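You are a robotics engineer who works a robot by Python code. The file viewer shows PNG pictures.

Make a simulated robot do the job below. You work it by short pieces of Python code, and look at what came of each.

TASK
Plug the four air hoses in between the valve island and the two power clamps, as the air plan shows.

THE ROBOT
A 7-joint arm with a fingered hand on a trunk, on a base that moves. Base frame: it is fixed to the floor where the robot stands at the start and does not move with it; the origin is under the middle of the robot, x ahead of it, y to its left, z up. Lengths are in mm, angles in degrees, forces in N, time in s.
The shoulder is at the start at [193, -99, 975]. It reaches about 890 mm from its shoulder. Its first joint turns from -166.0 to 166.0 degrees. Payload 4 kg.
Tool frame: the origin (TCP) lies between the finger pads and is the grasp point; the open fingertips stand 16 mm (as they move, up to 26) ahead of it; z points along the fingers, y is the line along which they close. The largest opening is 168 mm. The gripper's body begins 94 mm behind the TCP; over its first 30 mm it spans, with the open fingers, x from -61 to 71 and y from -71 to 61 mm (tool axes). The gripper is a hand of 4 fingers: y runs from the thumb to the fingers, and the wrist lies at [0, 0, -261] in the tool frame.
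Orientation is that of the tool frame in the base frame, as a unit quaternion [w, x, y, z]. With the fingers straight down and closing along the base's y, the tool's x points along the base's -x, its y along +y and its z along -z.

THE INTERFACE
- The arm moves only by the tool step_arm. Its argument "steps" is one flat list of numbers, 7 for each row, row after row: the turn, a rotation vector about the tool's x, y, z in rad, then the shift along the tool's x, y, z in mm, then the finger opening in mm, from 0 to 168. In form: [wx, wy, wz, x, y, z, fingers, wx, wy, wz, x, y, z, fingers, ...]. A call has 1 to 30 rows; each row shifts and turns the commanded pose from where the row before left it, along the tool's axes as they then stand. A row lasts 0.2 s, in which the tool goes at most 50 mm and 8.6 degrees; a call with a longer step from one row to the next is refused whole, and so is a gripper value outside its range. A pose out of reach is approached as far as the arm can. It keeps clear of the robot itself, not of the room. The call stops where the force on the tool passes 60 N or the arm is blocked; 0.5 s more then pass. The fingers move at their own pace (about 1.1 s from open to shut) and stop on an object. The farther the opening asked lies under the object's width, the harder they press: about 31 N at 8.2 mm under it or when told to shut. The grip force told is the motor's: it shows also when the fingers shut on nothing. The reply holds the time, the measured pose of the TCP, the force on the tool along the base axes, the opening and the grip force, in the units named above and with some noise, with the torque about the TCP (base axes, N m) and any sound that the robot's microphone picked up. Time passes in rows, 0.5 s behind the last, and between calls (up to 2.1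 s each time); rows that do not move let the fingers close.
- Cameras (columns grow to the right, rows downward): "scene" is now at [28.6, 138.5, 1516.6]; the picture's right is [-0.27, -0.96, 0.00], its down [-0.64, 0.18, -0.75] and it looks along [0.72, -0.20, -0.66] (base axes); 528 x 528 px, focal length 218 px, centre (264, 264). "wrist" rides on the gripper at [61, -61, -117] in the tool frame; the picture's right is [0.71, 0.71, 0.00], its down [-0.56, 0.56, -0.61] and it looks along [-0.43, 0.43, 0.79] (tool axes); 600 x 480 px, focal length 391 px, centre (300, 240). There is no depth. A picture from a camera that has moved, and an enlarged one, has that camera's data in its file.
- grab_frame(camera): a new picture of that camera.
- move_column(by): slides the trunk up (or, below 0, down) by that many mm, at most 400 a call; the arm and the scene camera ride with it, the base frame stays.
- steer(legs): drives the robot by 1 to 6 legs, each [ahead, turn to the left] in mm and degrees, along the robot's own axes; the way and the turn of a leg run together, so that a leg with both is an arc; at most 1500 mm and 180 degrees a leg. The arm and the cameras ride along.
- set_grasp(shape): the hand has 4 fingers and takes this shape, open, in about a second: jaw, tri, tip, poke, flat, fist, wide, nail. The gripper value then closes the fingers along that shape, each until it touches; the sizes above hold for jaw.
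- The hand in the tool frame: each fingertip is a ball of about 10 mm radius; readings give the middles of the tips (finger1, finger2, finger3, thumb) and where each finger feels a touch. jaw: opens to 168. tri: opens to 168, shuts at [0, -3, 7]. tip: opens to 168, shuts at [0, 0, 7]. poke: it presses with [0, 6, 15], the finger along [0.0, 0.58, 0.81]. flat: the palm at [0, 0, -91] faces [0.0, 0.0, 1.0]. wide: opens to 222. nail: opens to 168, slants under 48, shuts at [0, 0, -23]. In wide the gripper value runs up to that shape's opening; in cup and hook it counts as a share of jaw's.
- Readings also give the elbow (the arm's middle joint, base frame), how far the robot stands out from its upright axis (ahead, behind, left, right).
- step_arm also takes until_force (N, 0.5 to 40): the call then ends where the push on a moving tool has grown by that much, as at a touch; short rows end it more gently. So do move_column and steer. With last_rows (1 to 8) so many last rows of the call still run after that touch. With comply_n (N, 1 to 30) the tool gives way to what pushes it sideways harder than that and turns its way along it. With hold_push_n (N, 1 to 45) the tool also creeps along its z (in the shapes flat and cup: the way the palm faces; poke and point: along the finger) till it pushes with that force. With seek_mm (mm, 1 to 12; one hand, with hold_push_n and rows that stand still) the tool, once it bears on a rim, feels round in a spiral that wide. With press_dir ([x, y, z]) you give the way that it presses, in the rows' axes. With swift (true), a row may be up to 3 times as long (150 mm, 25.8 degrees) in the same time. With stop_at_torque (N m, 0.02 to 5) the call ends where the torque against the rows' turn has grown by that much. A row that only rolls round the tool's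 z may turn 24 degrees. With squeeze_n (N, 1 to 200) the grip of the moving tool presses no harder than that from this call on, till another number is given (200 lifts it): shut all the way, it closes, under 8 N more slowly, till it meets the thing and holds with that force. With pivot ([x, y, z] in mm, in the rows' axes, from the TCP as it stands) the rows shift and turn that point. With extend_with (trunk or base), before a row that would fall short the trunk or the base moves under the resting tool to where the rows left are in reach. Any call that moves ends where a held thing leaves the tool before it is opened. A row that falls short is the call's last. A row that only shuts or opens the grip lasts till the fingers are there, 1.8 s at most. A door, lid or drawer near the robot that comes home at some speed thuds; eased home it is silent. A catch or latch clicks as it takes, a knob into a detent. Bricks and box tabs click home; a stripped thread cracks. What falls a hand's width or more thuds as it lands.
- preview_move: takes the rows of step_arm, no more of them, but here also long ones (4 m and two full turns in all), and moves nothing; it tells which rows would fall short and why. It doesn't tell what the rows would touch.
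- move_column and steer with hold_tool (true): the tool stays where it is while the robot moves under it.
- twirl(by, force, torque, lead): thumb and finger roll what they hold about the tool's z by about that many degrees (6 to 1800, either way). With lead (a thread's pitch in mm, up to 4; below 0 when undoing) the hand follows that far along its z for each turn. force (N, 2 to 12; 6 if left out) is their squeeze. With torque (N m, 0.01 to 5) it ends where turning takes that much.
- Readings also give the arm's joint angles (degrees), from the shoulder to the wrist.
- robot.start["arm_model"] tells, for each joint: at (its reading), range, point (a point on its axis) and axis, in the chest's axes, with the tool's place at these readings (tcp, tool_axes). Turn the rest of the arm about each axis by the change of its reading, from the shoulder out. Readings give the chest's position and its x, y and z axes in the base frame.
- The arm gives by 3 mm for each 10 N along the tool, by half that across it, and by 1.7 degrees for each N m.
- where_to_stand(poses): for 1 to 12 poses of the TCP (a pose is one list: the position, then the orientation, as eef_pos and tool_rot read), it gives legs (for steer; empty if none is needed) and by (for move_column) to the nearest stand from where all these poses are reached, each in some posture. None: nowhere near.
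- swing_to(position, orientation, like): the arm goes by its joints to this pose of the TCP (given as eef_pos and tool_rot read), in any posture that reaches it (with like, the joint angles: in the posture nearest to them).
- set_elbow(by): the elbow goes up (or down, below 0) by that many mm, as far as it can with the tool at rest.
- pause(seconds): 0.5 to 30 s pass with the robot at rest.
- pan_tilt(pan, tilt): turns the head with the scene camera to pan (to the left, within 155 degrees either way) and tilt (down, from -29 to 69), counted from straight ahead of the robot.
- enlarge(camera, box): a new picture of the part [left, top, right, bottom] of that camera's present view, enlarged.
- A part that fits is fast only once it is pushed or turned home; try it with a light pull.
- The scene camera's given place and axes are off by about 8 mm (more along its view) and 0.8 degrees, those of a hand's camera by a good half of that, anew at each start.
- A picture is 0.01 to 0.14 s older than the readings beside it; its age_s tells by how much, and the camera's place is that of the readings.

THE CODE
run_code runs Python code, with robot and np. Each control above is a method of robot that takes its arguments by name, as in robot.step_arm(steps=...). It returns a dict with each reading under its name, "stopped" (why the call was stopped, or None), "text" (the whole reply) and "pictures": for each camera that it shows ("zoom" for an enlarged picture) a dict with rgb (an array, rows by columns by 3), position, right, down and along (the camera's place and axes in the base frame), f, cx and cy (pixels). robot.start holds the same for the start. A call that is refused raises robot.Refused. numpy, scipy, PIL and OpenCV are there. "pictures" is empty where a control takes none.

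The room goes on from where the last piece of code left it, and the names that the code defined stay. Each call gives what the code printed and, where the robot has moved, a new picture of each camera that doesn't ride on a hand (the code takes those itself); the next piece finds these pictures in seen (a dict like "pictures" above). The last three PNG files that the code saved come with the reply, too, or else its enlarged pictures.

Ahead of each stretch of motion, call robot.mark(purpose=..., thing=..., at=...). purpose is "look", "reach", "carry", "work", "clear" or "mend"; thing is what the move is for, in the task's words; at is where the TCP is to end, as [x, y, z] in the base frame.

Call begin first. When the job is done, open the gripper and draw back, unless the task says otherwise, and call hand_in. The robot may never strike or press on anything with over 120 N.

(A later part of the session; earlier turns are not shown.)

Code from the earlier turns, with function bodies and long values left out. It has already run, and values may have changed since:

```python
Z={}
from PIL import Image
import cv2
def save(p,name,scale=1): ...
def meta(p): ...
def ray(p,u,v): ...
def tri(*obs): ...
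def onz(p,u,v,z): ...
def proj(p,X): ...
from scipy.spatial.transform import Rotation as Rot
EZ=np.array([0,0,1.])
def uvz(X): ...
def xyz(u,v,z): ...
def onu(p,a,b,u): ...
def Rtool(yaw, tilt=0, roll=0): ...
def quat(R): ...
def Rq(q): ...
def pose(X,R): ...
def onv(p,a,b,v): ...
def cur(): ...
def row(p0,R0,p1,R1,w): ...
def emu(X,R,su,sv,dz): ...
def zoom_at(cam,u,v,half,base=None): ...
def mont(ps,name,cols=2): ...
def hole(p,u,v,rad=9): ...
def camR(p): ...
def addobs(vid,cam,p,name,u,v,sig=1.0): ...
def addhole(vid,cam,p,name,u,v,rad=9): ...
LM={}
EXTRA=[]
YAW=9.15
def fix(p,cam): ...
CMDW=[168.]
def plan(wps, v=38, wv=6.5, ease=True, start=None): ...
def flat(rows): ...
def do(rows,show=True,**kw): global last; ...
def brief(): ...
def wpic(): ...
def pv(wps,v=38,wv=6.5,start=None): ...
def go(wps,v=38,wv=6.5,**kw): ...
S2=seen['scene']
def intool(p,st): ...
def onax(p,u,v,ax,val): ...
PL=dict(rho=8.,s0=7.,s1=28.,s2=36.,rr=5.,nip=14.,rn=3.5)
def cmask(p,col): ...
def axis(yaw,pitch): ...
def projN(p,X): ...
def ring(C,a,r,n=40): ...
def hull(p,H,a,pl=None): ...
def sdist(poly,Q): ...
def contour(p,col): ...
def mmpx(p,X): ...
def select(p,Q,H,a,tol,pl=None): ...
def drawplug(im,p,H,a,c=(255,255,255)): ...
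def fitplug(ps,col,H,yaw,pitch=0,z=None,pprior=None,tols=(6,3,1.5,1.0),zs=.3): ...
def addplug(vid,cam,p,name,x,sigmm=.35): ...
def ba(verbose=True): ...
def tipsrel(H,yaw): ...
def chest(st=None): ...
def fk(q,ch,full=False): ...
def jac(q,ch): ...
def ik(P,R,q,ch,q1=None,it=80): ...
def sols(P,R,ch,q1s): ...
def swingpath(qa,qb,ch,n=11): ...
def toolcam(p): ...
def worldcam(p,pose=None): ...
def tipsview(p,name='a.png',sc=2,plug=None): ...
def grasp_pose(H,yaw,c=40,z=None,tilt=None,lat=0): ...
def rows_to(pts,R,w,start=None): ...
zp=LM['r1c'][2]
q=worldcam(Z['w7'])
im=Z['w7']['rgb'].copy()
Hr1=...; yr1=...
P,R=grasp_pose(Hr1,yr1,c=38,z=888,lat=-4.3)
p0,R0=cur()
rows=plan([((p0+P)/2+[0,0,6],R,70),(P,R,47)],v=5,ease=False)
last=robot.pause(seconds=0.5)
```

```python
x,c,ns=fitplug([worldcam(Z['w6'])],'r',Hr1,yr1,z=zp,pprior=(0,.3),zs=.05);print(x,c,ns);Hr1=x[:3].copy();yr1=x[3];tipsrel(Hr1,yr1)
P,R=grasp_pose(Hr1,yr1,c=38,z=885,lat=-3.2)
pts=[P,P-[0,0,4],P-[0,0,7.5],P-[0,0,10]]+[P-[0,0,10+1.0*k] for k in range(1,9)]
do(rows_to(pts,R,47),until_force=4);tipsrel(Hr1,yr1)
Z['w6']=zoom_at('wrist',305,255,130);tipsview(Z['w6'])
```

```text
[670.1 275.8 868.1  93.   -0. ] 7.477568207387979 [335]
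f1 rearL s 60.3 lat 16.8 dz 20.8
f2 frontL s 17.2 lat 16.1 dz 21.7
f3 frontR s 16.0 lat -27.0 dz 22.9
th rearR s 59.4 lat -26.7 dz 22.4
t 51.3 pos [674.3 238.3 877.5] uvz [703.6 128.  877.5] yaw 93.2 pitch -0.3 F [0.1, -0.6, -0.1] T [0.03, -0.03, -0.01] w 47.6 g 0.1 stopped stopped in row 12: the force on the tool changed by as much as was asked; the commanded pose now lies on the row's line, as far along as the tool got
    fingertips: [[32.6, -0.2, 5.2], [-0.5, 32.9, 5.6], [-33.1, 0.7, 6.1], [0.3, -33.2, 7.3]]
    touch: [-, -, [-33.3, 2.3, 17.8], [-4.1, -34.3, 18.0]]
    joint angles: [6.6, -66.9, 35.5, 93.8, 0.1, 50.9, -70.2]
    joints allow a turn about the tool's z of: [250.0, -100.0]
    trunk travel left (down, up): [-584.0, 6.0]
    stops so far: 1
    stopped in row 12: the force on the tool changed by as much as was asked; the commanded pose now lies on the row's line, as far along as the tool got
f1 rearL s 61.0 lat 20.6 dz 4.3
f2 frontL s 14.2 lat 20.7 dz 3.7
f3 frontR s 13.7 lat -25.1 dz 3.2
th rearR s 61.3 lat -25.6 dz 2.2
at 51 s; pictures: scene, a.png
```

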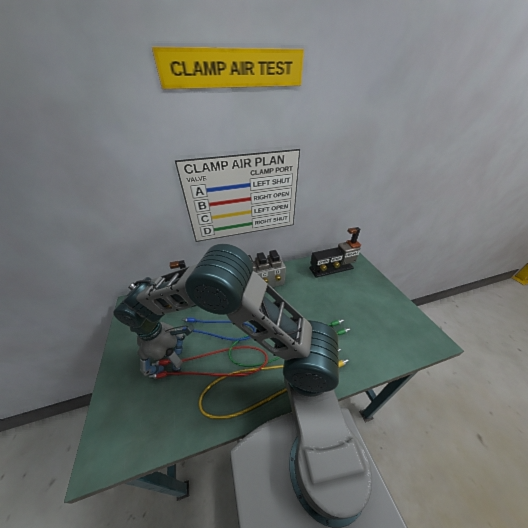

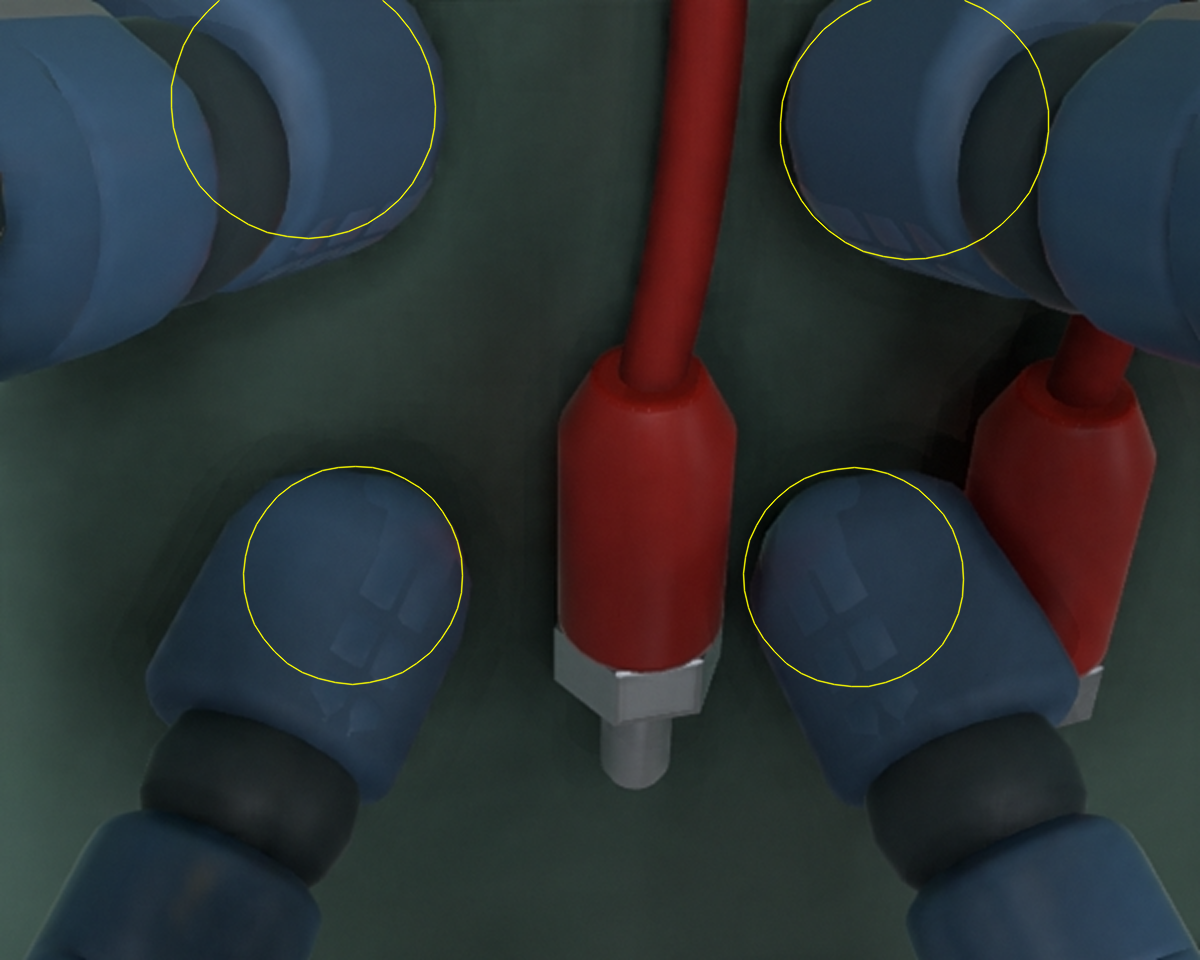

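```python
p0,R0=cur();l=axis(yr1+90,0)
rows=[row(p0,R0,p0+l*1.5-[0,0,1.5],R0,0),[0]*6+[0]]
do(rows,squeeze_n=18);tipsrel(Hr1,yr1)
Z['w6']=zoom_at('wrist',305,255,130);tipsview(Z['w6'])
```

```text
t 52.2 pos [674.2 238.1 877.1] uvz [703.5 127.9 877.1] yaw 93.1 pitch -0.3 F [-0.6, -0.5, 5.1] T [0.03, 0.01, -0.03] w 31.7 g 0.0 stopped None
    fingertips: [[25.2, 0.0, 5.9], [-0.1, 24.3, 6.6], [-24.8, 0.4, 6.0], [0.5, -24.2, 5.6]]
    touch: [[25.7, 5.7, 17.0], [-0.8, 25.0, 16.9], [-25.8, 3.2, 17.1], -]
    joint angles: [6.5, -67.2, 35.5, 94.1, 0.5, 50.6, -70.0]
    joints allow a turn about the tool's z of: [250.0, -100.0]
    trunk travel left (down, up): [-584.0, 6.0]
    stops so far: 1
f1 rearL s 55.7 lat 15.6 dz 3.1
f2 frontL s 20.7 lat 15.0 dz 2.2
f3 frontR s 20.1 lat -19.4 dz 3.0
th rearR s 55.3 lat -19.0 dz 3.6
at 53 s; pictures: scene, a.png
```

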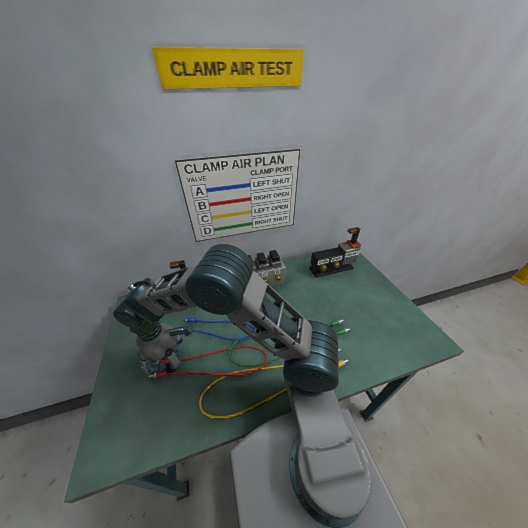

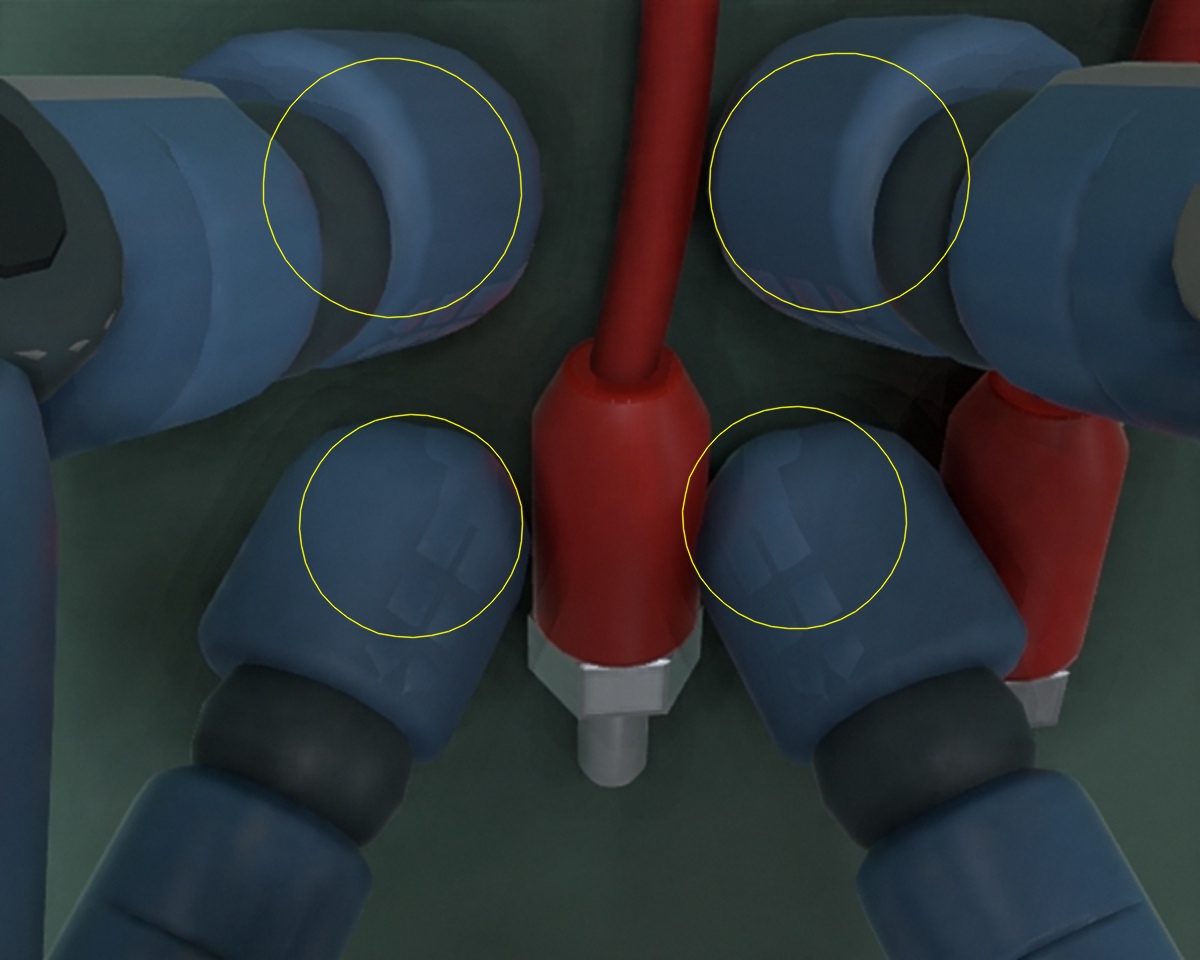

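```python
do([[0]*6+[0]]*4);tipsrel(Hr1,yr1)
Z['w6']=zoom_at('wrist',305,255,130);tipsview(Z['w6'])
```

```text
t 54.3 pos [673.8 238.  877.6] uvz [703.1 127.8 877.6] yaw 92.9 pitch -0.3 F [0.5, -1.5, 4.8] T [-0.03, -0.05, -0.02] w 13.1 g 17.9 stopped None
    mean force: [1.13, -1.78, 4.4]
    fingertips: [[15.9, 0.2, 6.4], [-0.5, 20.8, 4.7], [-17.8, 0.1, 5.0], [0.4, -9.8, 6.1]]
    touch: [-, [-4.0, 15.9, 5.5], [-13.8, 3.9, 6.5], [-1.0, -11.2, 16.8]]
    joint angles: [6.6, -67.2, 35.4, 94.1, 0.4, 50.6, -69.9]
    joints allow a turn about the tool's z of: [250.0, -100.0]
    trunk travel left (down, up): [-584.0, 6.0]
    stops so far: 1
f1 rearL s 49.1 lat 9.6 dz 3.1
f2 frontL s 22.9 lat 12.6 dz 4.7
f3 frontR s 25.3 lat -14.3 dz 4.5
th rearR s 45.2 lat -8.4 dz 3.5
at 54 s; pictures: scene, a.png
```

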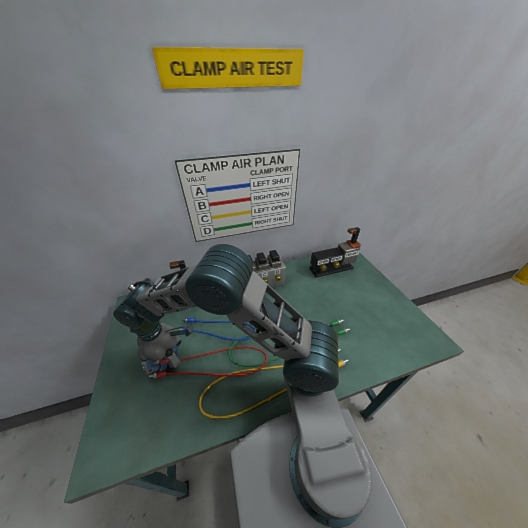

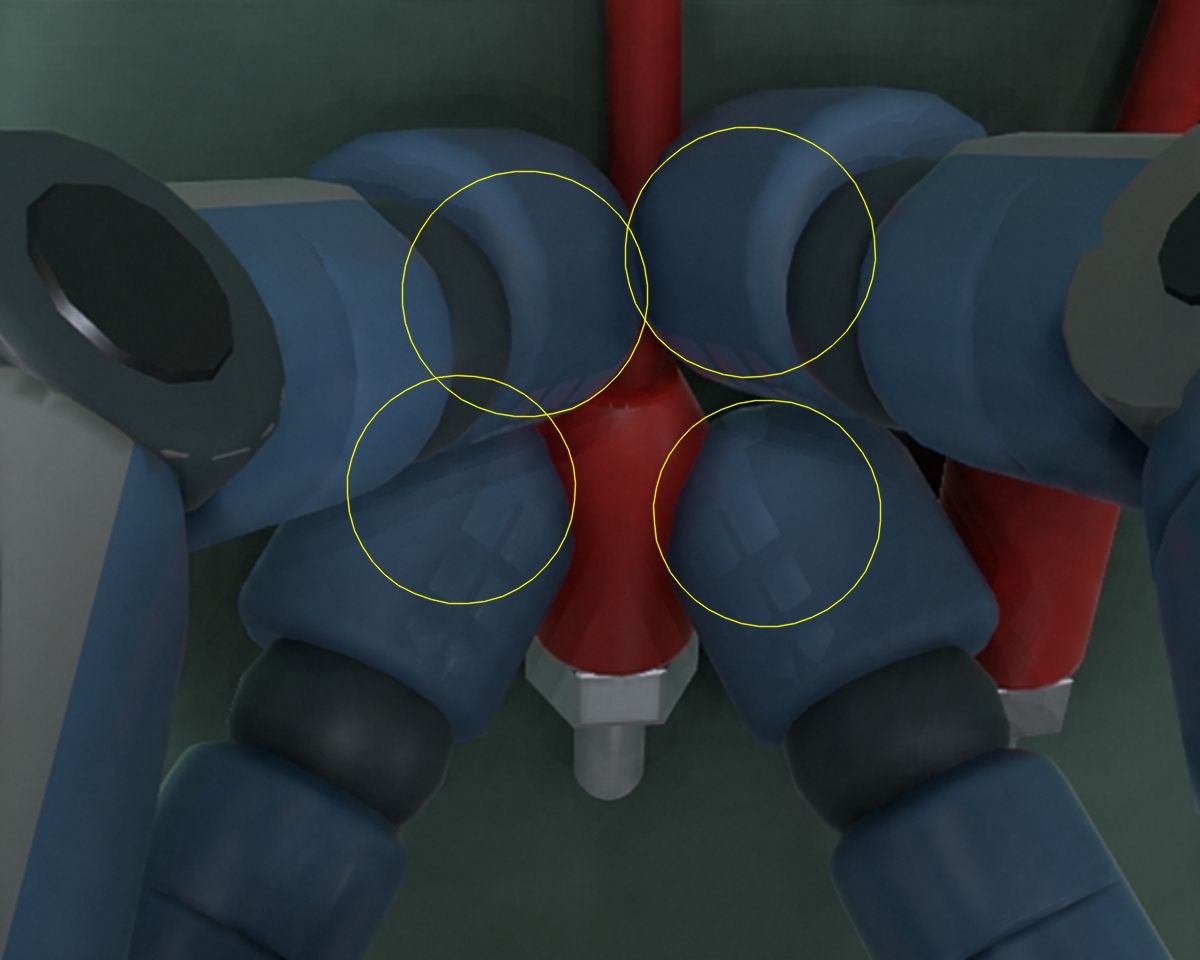

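```python
robot.mark(purpose='carry',thing='red air hose, first plug',at=[674,238,925])
p0,R0=cur()
do(rows_to([p0+[0,0,k] for k in(4,11,21,33,45)],R0,0))
Z['w8']=zoom_at('wrist',305,275,110);tipsview(Z['w8'])
p0,R0=cur();Z['s8']=zoom_at('scene',*proj(fix(S2,'scene'),p0+[0,15,-5]),25);save(Z['s8'],'b.png',1.6)
```

```text
t 55.8 pos [674.4 236.1 919.4] uvz [703.4 125.9 919.4] yaw 93.1 pitch -0.2 F [-0.8, 0.4, -0.1] T [-0.01, 0.01, 0.0] w 13.3 g 18.2 stopped None
    fingertips: [[15.9, 0.2, 6.4], [-0.5, 20.8, 4.7], [-17.8, 0.1, 5.0], [0.4, -9.8, 6.1]]
    touch: [-, [-4.5, 16.7, 7.1], [-14.0, 4.4, 6.9], -]
    joint angles: [6.0, -66.3, 30.4, 93.0, 0.2, 56.9, -70.1]
    joints allow a turn about the tool's z of: [250.0, -100.0]
    trunk travel left (down, up): [-584.0, 6.0]
    stops so far: 1
at 56 s; pictures: scene, a.png, b.png
```

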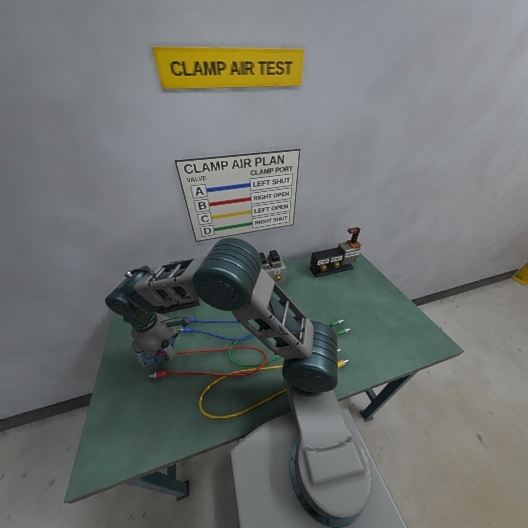

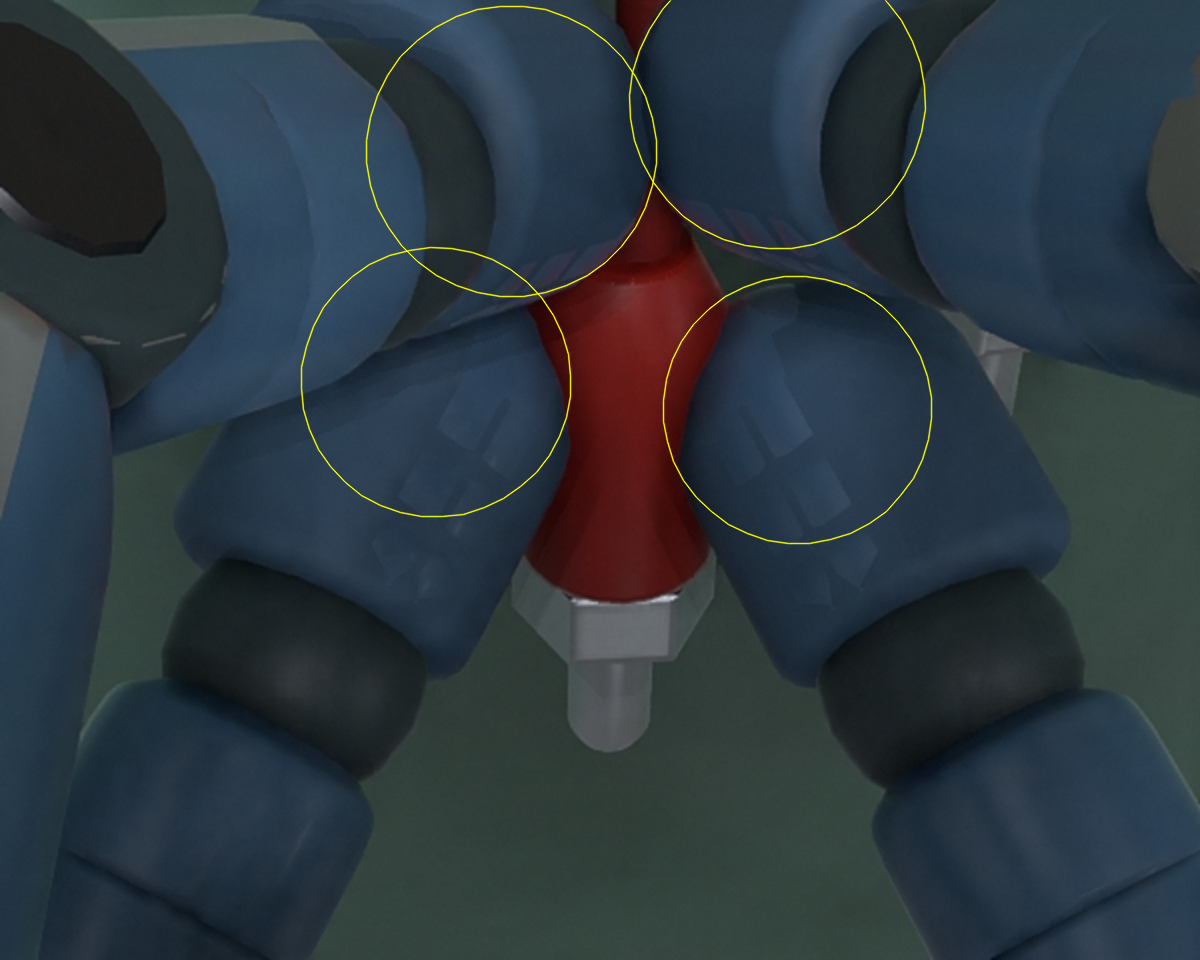

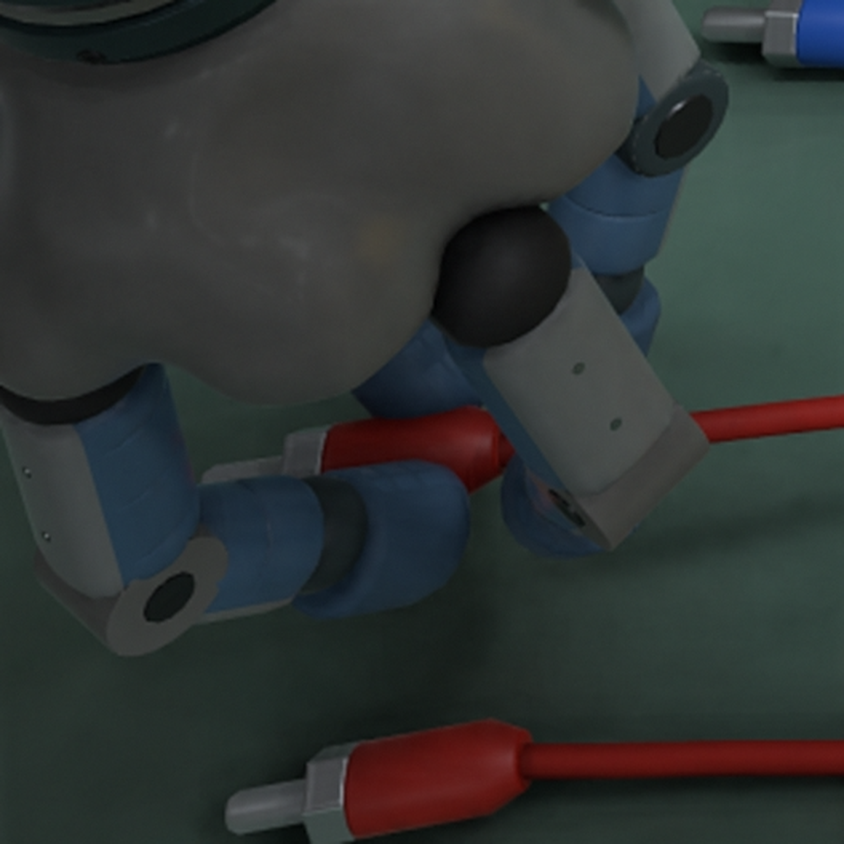

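```python
Z['hold_bench']=Z['w6']
def T(u,v,z): return xyz(u,v,z)
robot.mark(purpose='carry',thing='red air hose, first plug, to RIGHT OPEN',at=[float(t) for t in T(825,-526,931)])
go([(T(730,75,975),Rtool(60),0),(T(765,-70,990),Rtool(18),0),(T(785,-235,980),Rtool(0),0)],v=30,wv=6)
W9=wpic();st9=last;save(W9,'a.png',1.5)
```

```text
t 60.5 pos [ 811.5 -105.   983.5] uvz [ 784.5 -232.7  983.5] yaw -0.0 pitch -0.3 F [1.0, 0.3, -0.4] T [0.03, 0.01, -0.01] w 12.9 g 18.2 stopped None
    fingertips: [[15.9, 0.2, 6.4], [-0.5, 20.8, 4.7], [-17.8, 0.1, 5.0], [0.4, -9.8, 6.1]]
    touch: [-, [-3.4, 15.0, 7.3], [-13.5, 4.4, 7.3], -]
    joint angles: [37.3, -52.8, 9.4, 110.0, 0.0, 60.8, -21.8]
    joints allow a turn about the tool's z of: [210.0, -150.0]
    trunk travel left (down, up): [-584.0, 6.0]
    stops so far: 1
at 61 s; pictures: scene, a.png
```

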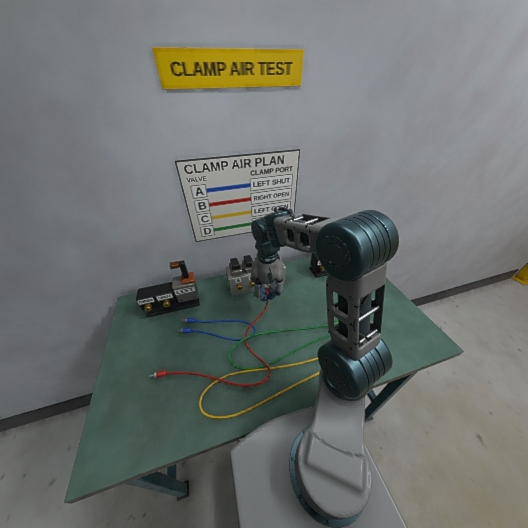

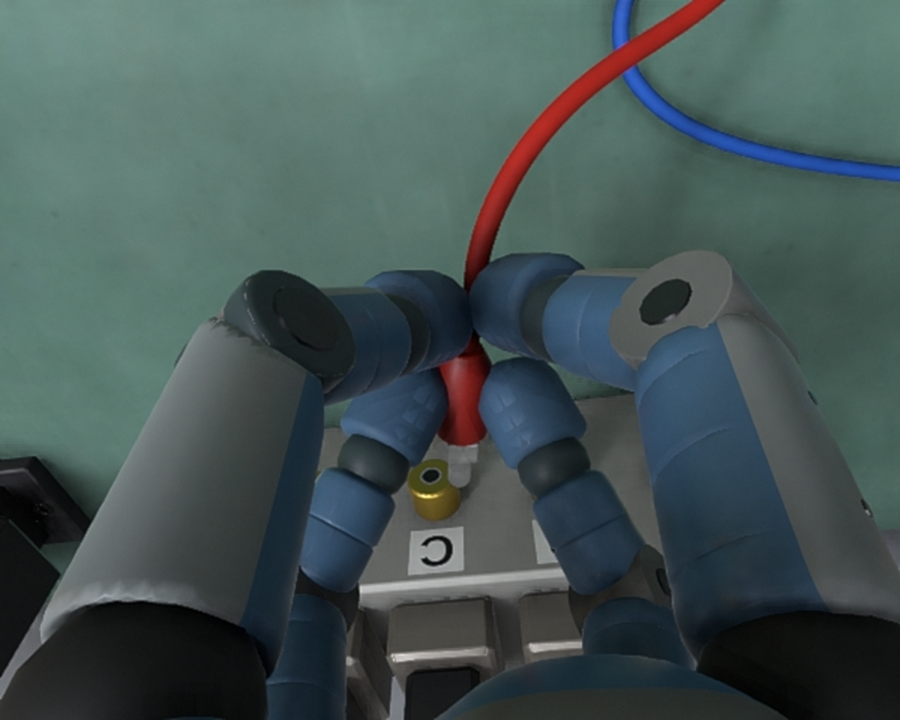

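```python
Z['w9']=zoom_at('wrist',300,310,55)
uv=proj(worldcam(Z['w9']),LM['C']);print(uv)
def findhole(p,X,rmm=3.3):
    q=worldcam(p);uv=proj(q,X);k=mmpx(q,X);g=cv2.GaussianBlur(np.asarray(p['rgb']).astype(np.float32)[...,:2].mean(2),(0,0),rmm/k/3)
    yy,xx=np.mgrid[:g.shape[0],:g.shape[1]];g2=g+1000*(np.hypot(xx-uv[0],yy-uv[1])>5/k);j,i=np.unravel_index(g2.argmin(),g.shape)
    return hole(p,i,j,rmm/k*1.1)
h=findhole(Z['w9'],LM['C']);print(h)
addobs('w9','wrist',Z['w9'],'C',h[0],h[1],1.0)
ba()
im=Z['w9']['rgb'].copy();cv2.drawMarker(im,(int(h[0]),int(h[1])),(0,255,0),0,10,1)
Z['s9']=zoom_at('scene',250,345,105)
mont([im,Z['s9']],'a.png')
```

```text
[246.4 272.4]
(np.float64(230.9791750909826), np.float64(279.1975333602911), 2473)
cost 10.306131621048854 196
{'scene': array([ 0.68,  0.48,  1.66,  0.64, -0.19,  0.76]), 'wrist': array([-2.56, -5.13, -3.24, -0.01, -0.02, -0.03])} {'scene': array([2.4 , 2.21, 1.55, 0.14, 0.15, 0.11]), 'wrist': array([0.29, 0.9 , 1.11, 0.1 , 0.1 , 0.12])}
w3 [ 0.17 -0.09 -0.11  0.01  0.01 -0.01]
w5 [-0.49  0.23  0.02 -0.01 -0.03 -0.  ]
w4 [ 0.59 -0.18 -0.01  0.01  0.03  0.  ]
w9 [ 0.11 -0.15  0.03  0.01  0.01 -0.  ]
A [906.4  -7.9 922. ] uvz [ 893.6 -152.   922. ] sd [1.  1.  0.9]
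B [915.  -62.1 922. ] uvz [ 893.4 -206.9  922. ] sd [1.  1.  0.9]
C [ 923.5 -116.3  922. ] uvz [ 893.3 -261.7  922. ] sd [1.1 0.9 0.9]
D [ 932.1 -170.5  922. ] uvz [ 893.1 -316.5  922. ] sd [1.1 1.  0.9]
LO [852.9 330.  921.9] uvz [894.5 190.2 921.9] sd [1.  1.1 0.9]
LS [863.2 265.9 921.9] uvz [894.5 125.3 921.9] sd [1.  1.1 0.9]
RO [ 965.3 -379.8  922. ] uvz [ 892.6 -528.5  922. ] sd [1.6 1.3 0.9]
b1c [823.1 185.5 868. ] uvz [842.1  52.2 868. ] sd [0.9 1.  0.8]
b2c [781.5 194.9 868.3] uvz [802.5  68.1 868.3] sd [0.8 0.9 0.8]
r1c [674.5 254.  868.1] uvz [706.3 143.6 868.1] sd [0.6 0.9 0.7]
r2c [635.  254.1 868.1] uvz [667.4 149.9 868.1] sd [0.7 0.9 0.8]
at 61 s; pictures: a.png
```

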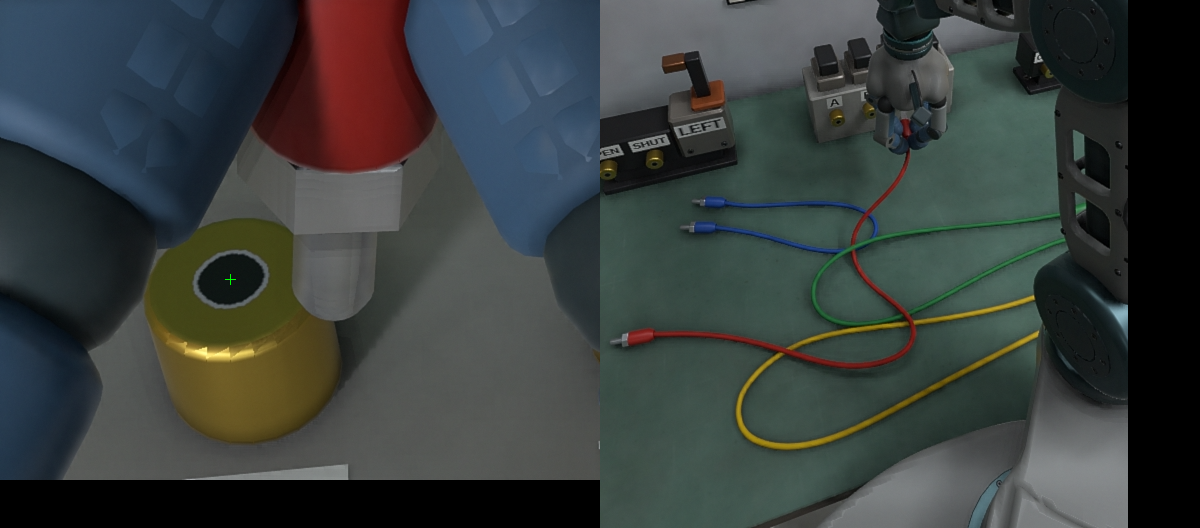

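```python
FA=np.array([-1,1,0])/2**.5;FL=np.array([1,1,0])/2**.5;FU=np.array([0,0,-1.])
HF=np.column_stack([FA,FL,FU])   # hand frame: ahead, left, up (in tool axes)
def handcam(p):
    q=toolcam(p);q['position']=HF.T@q['position']
    for k in('right','down','along'): q[k]=HF.T@q[k]
    return q
q=handcam(Z['hold_bench']);print(q['position'])
for nm,px,up in(('nip',(608,800),3.0),('front',(616,677),8),('rear',(626,408),5)):
    print(nm,onax(q,px[0]/2,px[1]/2,2,-9.6+up))
q=handcam(Z['w8'])
for nm,px,up in(('nip',(608,751),3.0),('front',(612,601),8),('rear',(630,284),5)):
    print(nm,onax(q,px[0]/2,px[1]/2,2,-9.6+up))
q=handcam(Z['w9'])
for nm,px,up in(('nip',(334,320),3.0),('front',(343,171),8)):
    print(nm,onax(q,px[0],px[1],2,-9.6+up))
```

```text
[-92.   -2.6 115.8]
nip [54.4  0.6 -6.6]
front [30.9  1.  -1.6]
rear [ 1.5  1.5 -4.6]
nip [54.7  0.4 -6.6]
front [30.6  0.4 -1.6]
rear [ 1.4  1.4 -4.6]
nip [54.6  0.3 -6.6]
front [30.7  0.7 -1.6]
at 61 s; pictures: none, as the robot has not moved
```

```python
PL['nip']=16.
HOLD=dict(H=np.array([37.7,.6,-9.6]),yaw=-1.2,pitch=0.)
def ins_pose(port,gap,roll=0,dl=0,dz=0,yaw=None):
    # gap: from hex face to the port's mouth
    yaw=YAW if yaw is None else yaw
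    a=axis(yaw,0);l=axis(yaw+90,0)
    Rw=Rot.from_rotvec(a*np.radians(roll)).as_matrix()@np.column_stack([a,l,EZ])
    ah=axis(HOLD['yaw'],HOLD['pitch']);lh=np.cross([0,0,1],ah);lh/=np.linalg.norm(lh);Rp=HF@np.column_stack([ah,lh,np.cross(ah,lh)])
    R=Rw@Rp.T
    return np.array(port)-a*gap+l*dl+EZ*dz-R@(HF@HOLD['H']),R
P,R=ins_pose(LM['RO'],30);print(uvz(P))
go([(T(790,-400,965),Rtool(-5),0),(T(805,-505,938),Rtool(6),0),(P,R,0)],v=28,wv=5)
def portview(name,half=55):
    p0,R0=cur();W=wpic();uv=proj(handcam(W),HOLD['H']+[14,0,0]);z=zoom_at('wrist',uv[0],uv[1],half);return W,z
W10,Z['w10']=portview('RO');st10=last
h=findhole(Z['w10'],LM['RO']);print(h,proj(worldcam(Z['w10']),LM['RO']))
save(Z['w10'],'a.png',2);save(W10,'b.png',1.5)
```

```text
[ 824.9 -529.9  931.6]
t 63.9 pos [ 901.2 -392.   932. ] uvz [ 827.4 -530.3  932. ] yaw 10.3 pitch 0.6 F [1.2, 0.9, 0.2] T [0.0, -0.01, -0.04] w 12.9 g 17.6 stopped None
    fingertips: [[15.9, 0.2, 6.4], [-0.5, 20.8, 4.7], [-17.8, 0.1, 5.0], [0.4, -9.8, 6.1]]
    touch: [-, [-3.8, 15.8, 6.3], [-14.4, 3.7, 7.2], -]
    joint angles: [53.0, -30.3, 34.2, 84.4, 0.0, 60.9, -70.2]
    joints allow a turn about the tool's z of: [250.0, -100.0]
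    trunk travel left (down, up): [-584.0, 6.0]
    stops so far: 1
(np.float64(291.8014544730026), np.float64(344.83313409045627), 5019) [297.6 328.8]
at 64 s; pictures: scene, a.png, b.png
```

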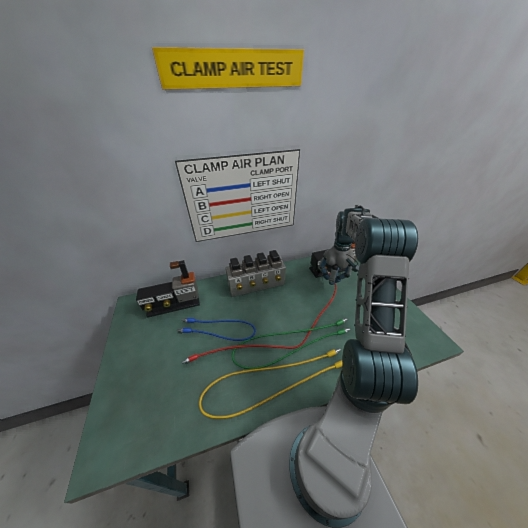

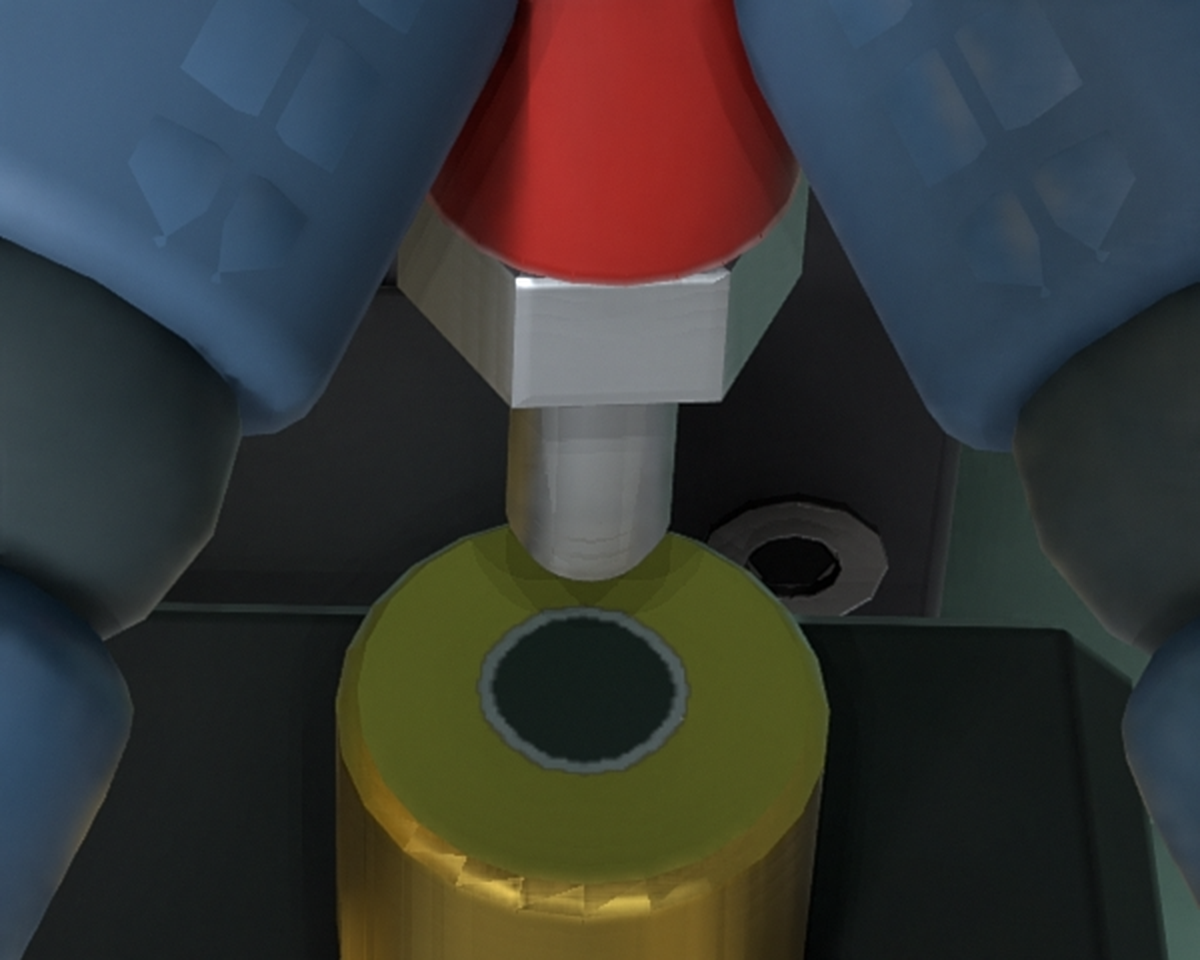

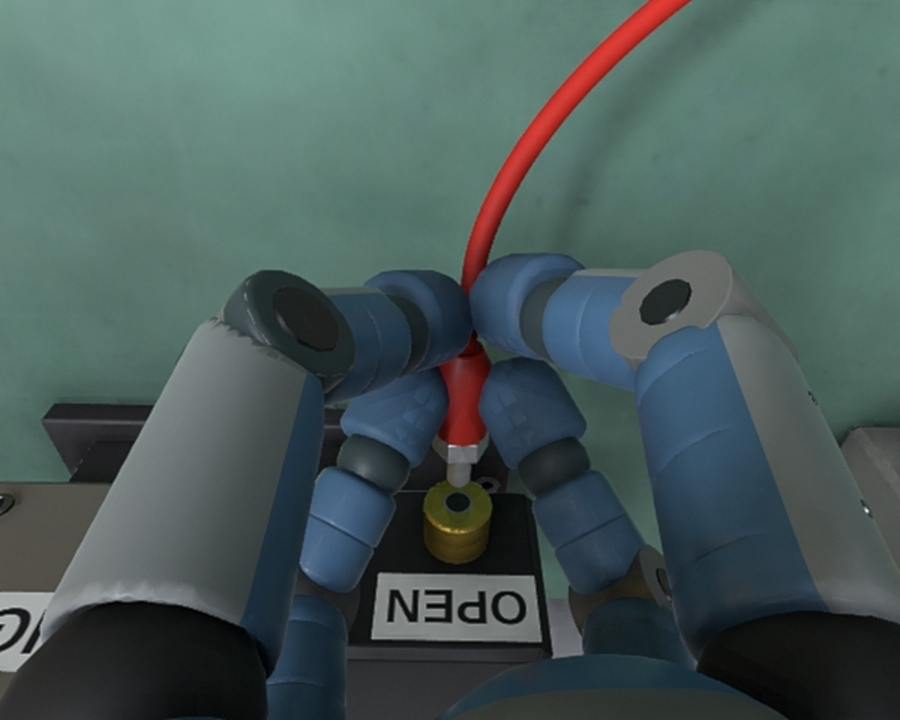

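```python
def along(steps,w=0):
    d=HF@axis(HOLD['yaw'],HOLD['pitch']);return [[0,0,0,*(d*s),w] for s in steps]
robot.mark(purpose='work',thing='red air hose plug into RIGHT OPEN',at=[float(t) for t in ins_pose(LM['RO'],0)[0]])
do(along([4,4,3]+[1.5]*16),until_force=8)
W11,Z['w11']=portview('RO');save(Z['w11'],'a.png',2)
```

```text
t 66.6 pos [ 914.3 -390.4  932. ] uvz [ 840.6 -530.8  932. ] yaw 10.4 pitch 0.3 F [-2.7, 0.3, -0.7] T [-0.01, 0.04, -0.04] w 12.8 g 17.9 stopped stopped in row 10: the force on the tool changed by as much as was asked; the commanded pose now lies on the row's line, as far along as the tool got
    fingertips: [[15.9, 0.2, 6.4], [-0.5, 20.8, 4.7], [-17.8, 0.1, 5.0], [0.4, -9.8, 6.1]]
    touch: [-, [-3.9, 15.2, 6.1], [-14.2, 3.8, 6.6], -]
    joint angles: [51.1, -28.6, 36.8, 80.0, 0.1, 62.9, -70.4]
    joints allow a turn about the tool's z of: [250.0, -100.0]
    trunk travel left (down, up): [-585.0, 5.0]
    stops so far: 1
    stopped in row 10: the force on the tool changed by as much as was asked; the commanded pose now lies on the row's line, as far along as the tool got
at 67 s; pictures: scene, a.png
```

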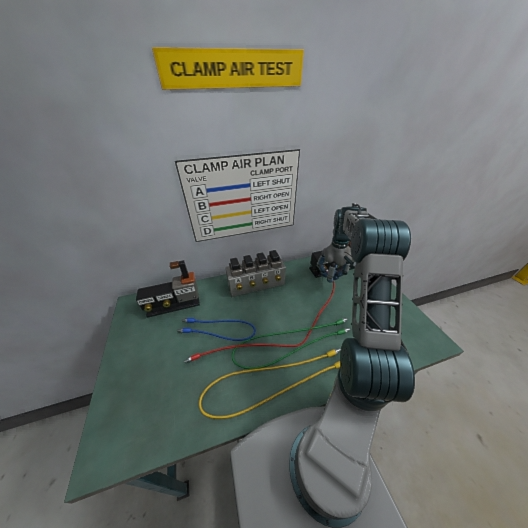

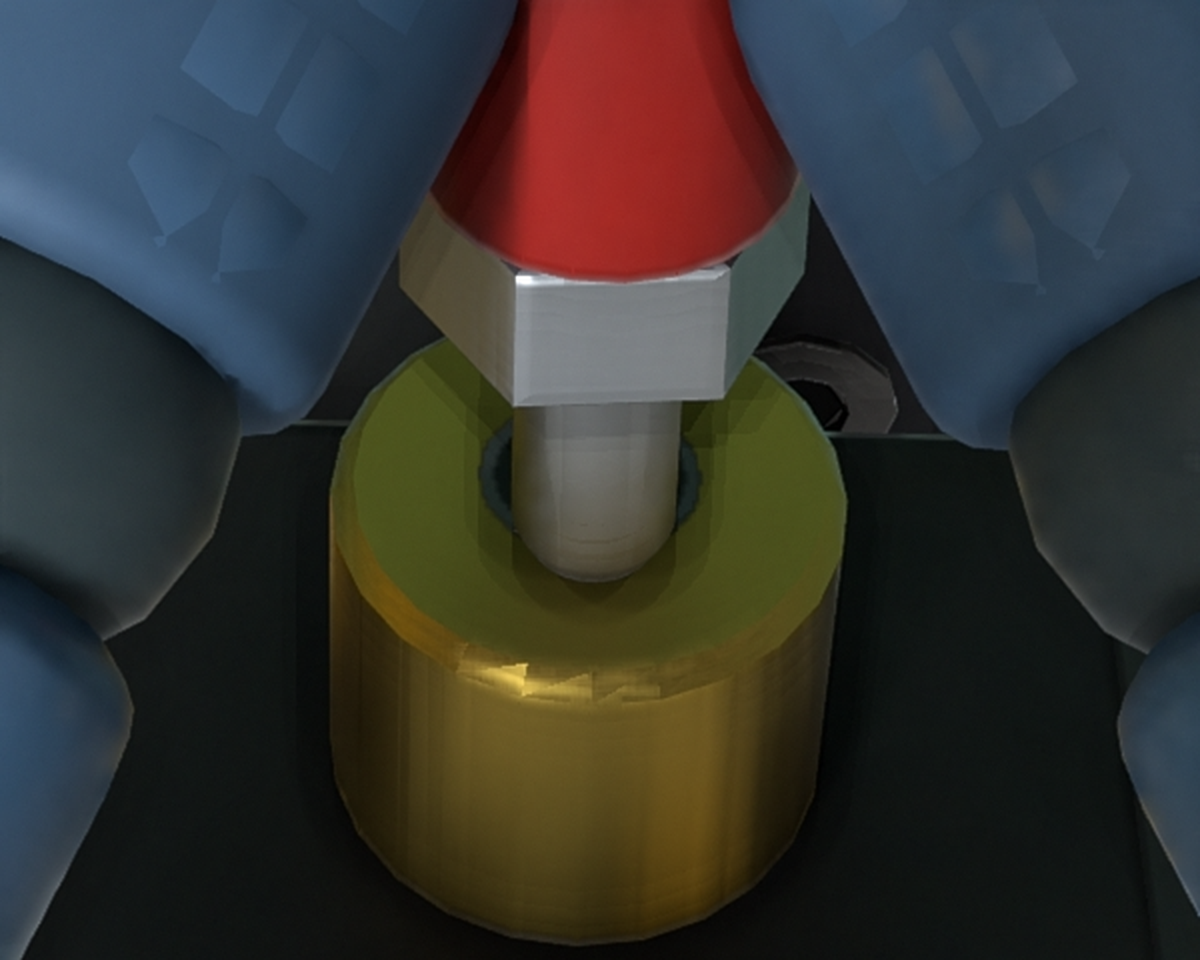

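```python
q=handcam(Z['w11']);print(onax(q,590/2,475/2,0,54.2),onax(q,594/2,517/2,0,54.2))
q=handcam(Z['w10']);print(onax(q,291.8,344.8,0,68.3))
d=HF@axis(HOLD['yaw'],0)
rows=[[0,0,0,*(-1.2*d+np.array([0,0,1.2])),0],[0,0,0,0,0,1.2,0],[0]*7]+along([1.5]*15)
do(rows,until_force=8)
W12,Z['w12']=portview('RO');save(Z['w12'],'a.png',2)
```

```text
[ 54.2   0.2 -12.1] [54.2  0.4 -9.7]
[ 68.3   0.1 -11.4]
t 68.8 pos [ 916.4 -389.6  928.4] uvz [ 842.8 -530.4  928.4] yaw 10.3 pitch -0.1 F [0.0, -1.0, -0.2] T [0.01, -0.02, -0.07] w 12.9 g 17.9 stopped stopped in row 8: the force on the tool changed by as much as was asked; the commanded pose now lies on the row's line, as far along as the tool got
    fingertips: [[15.9, 0.2, 6.4], [-0.5, 20.8, 4.7], [-17.8, 0.1, 5.0], [0.4, -9.8, 6.1]]
    touch: [-, [-3.7, 14.9, 7.7], [-14.1, 4.1, 7.1], -]
    joint angles: [50.7, -28.2, 37.5, 79.4, 0.0, 63.1, -70.1]
    joints allow a turn about the tool's z of: [250.0, -100.0]
    trunk travel left (down, up): [-585.0, 5.0]
    stops so far: 1
    stopped in row 8: the force on the tool changed by as much as was asked; the commanded pose now lies on the row's line, as far along as the tool got
at 69 s; pictures: scene, a.png
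```

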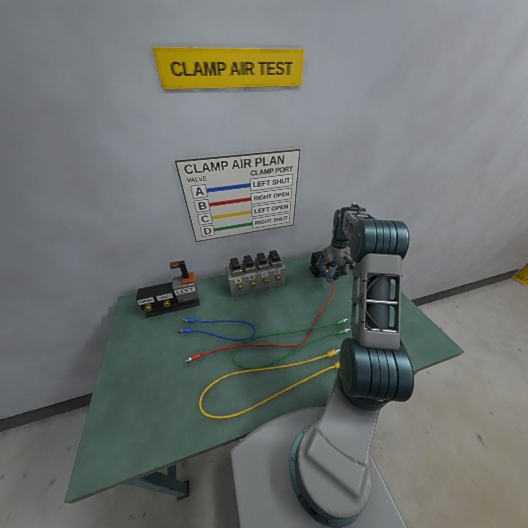

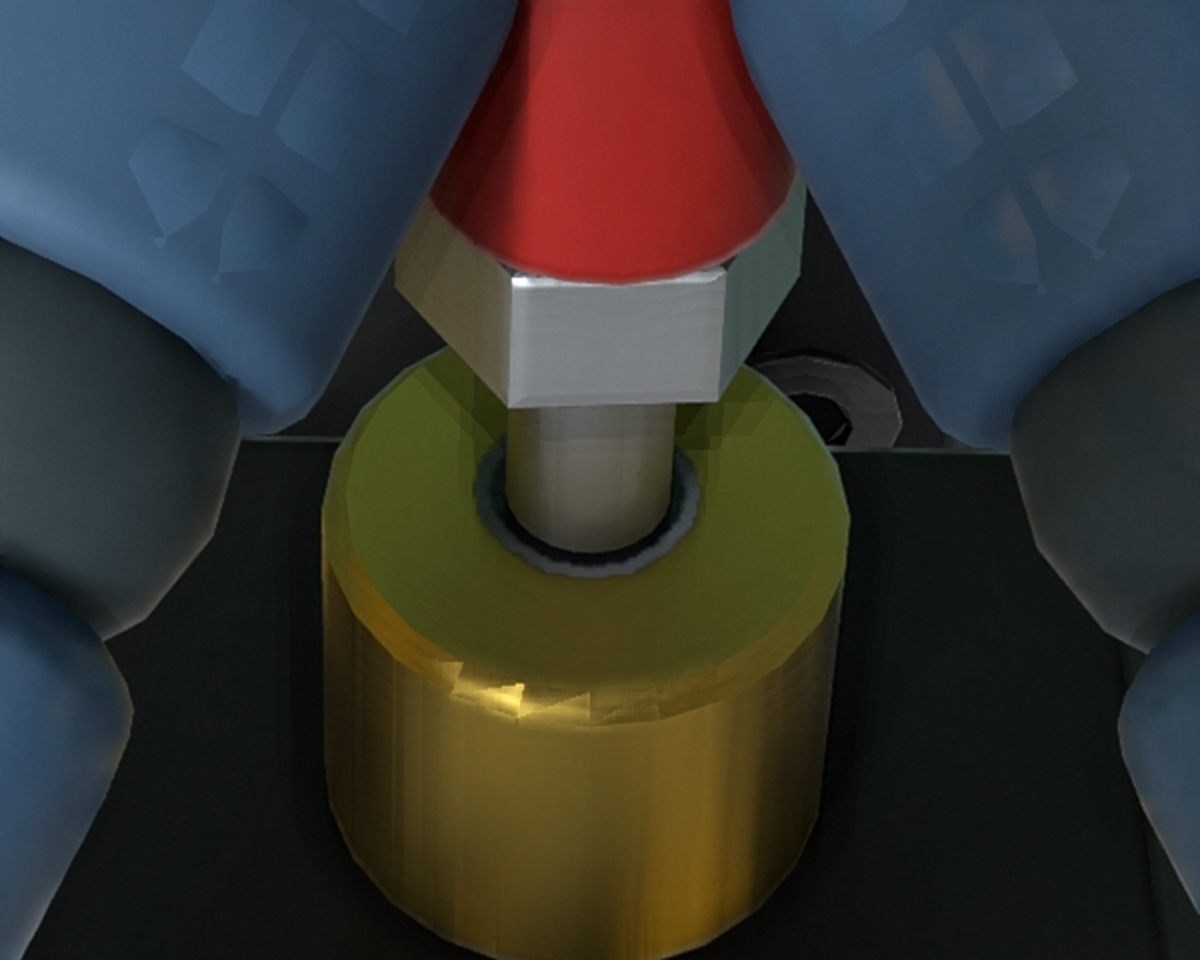

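```python
do(along([1.5]*16),until_force=22)
W13,Z['w13']=portview('RO',80);save(Z['w13'],'a.png',2)
```

```text
t 72.3 pos [ 926.  -388.8  930.3] uvz [ 852.4 -531.1  930.3] yaw 10.3 pitch -0.6 F [-6.3, -1.8, 2.3] T [-0.01, 0.04, 0.0] w 12.9 g 18.0 stopped stopped in row 15: the force on the tool changed by as much as was asked; the commanded pose now lies on the row's line, as far along as the tool got
    fingertips: [[15.9, 0.2, 6.4], [-0.5, 20.8, 4.7], [-17.8, 0.1, 5.0], [0.4, -9.8, 6.1]]
    touch: [-, [-4.2, 14.6, 5.7], [-14.3, 4.1, 7.1], -]
    joint angles: [49.0, -26.4, 39.7, 75.5, 0.1, 65.5, -70.2]
    joints allow a turn about the tool's z of: [250.0, -100.0]
    trunk travel left (down, up): [-585.0, 5.0]
    stops so far: 1
    stopped in row 15: the force on the tool changed by as much as was asked; the commanded pose now lies on the row's line, as far along as the tool got
at 73 s; pictures: scene, a.png
```

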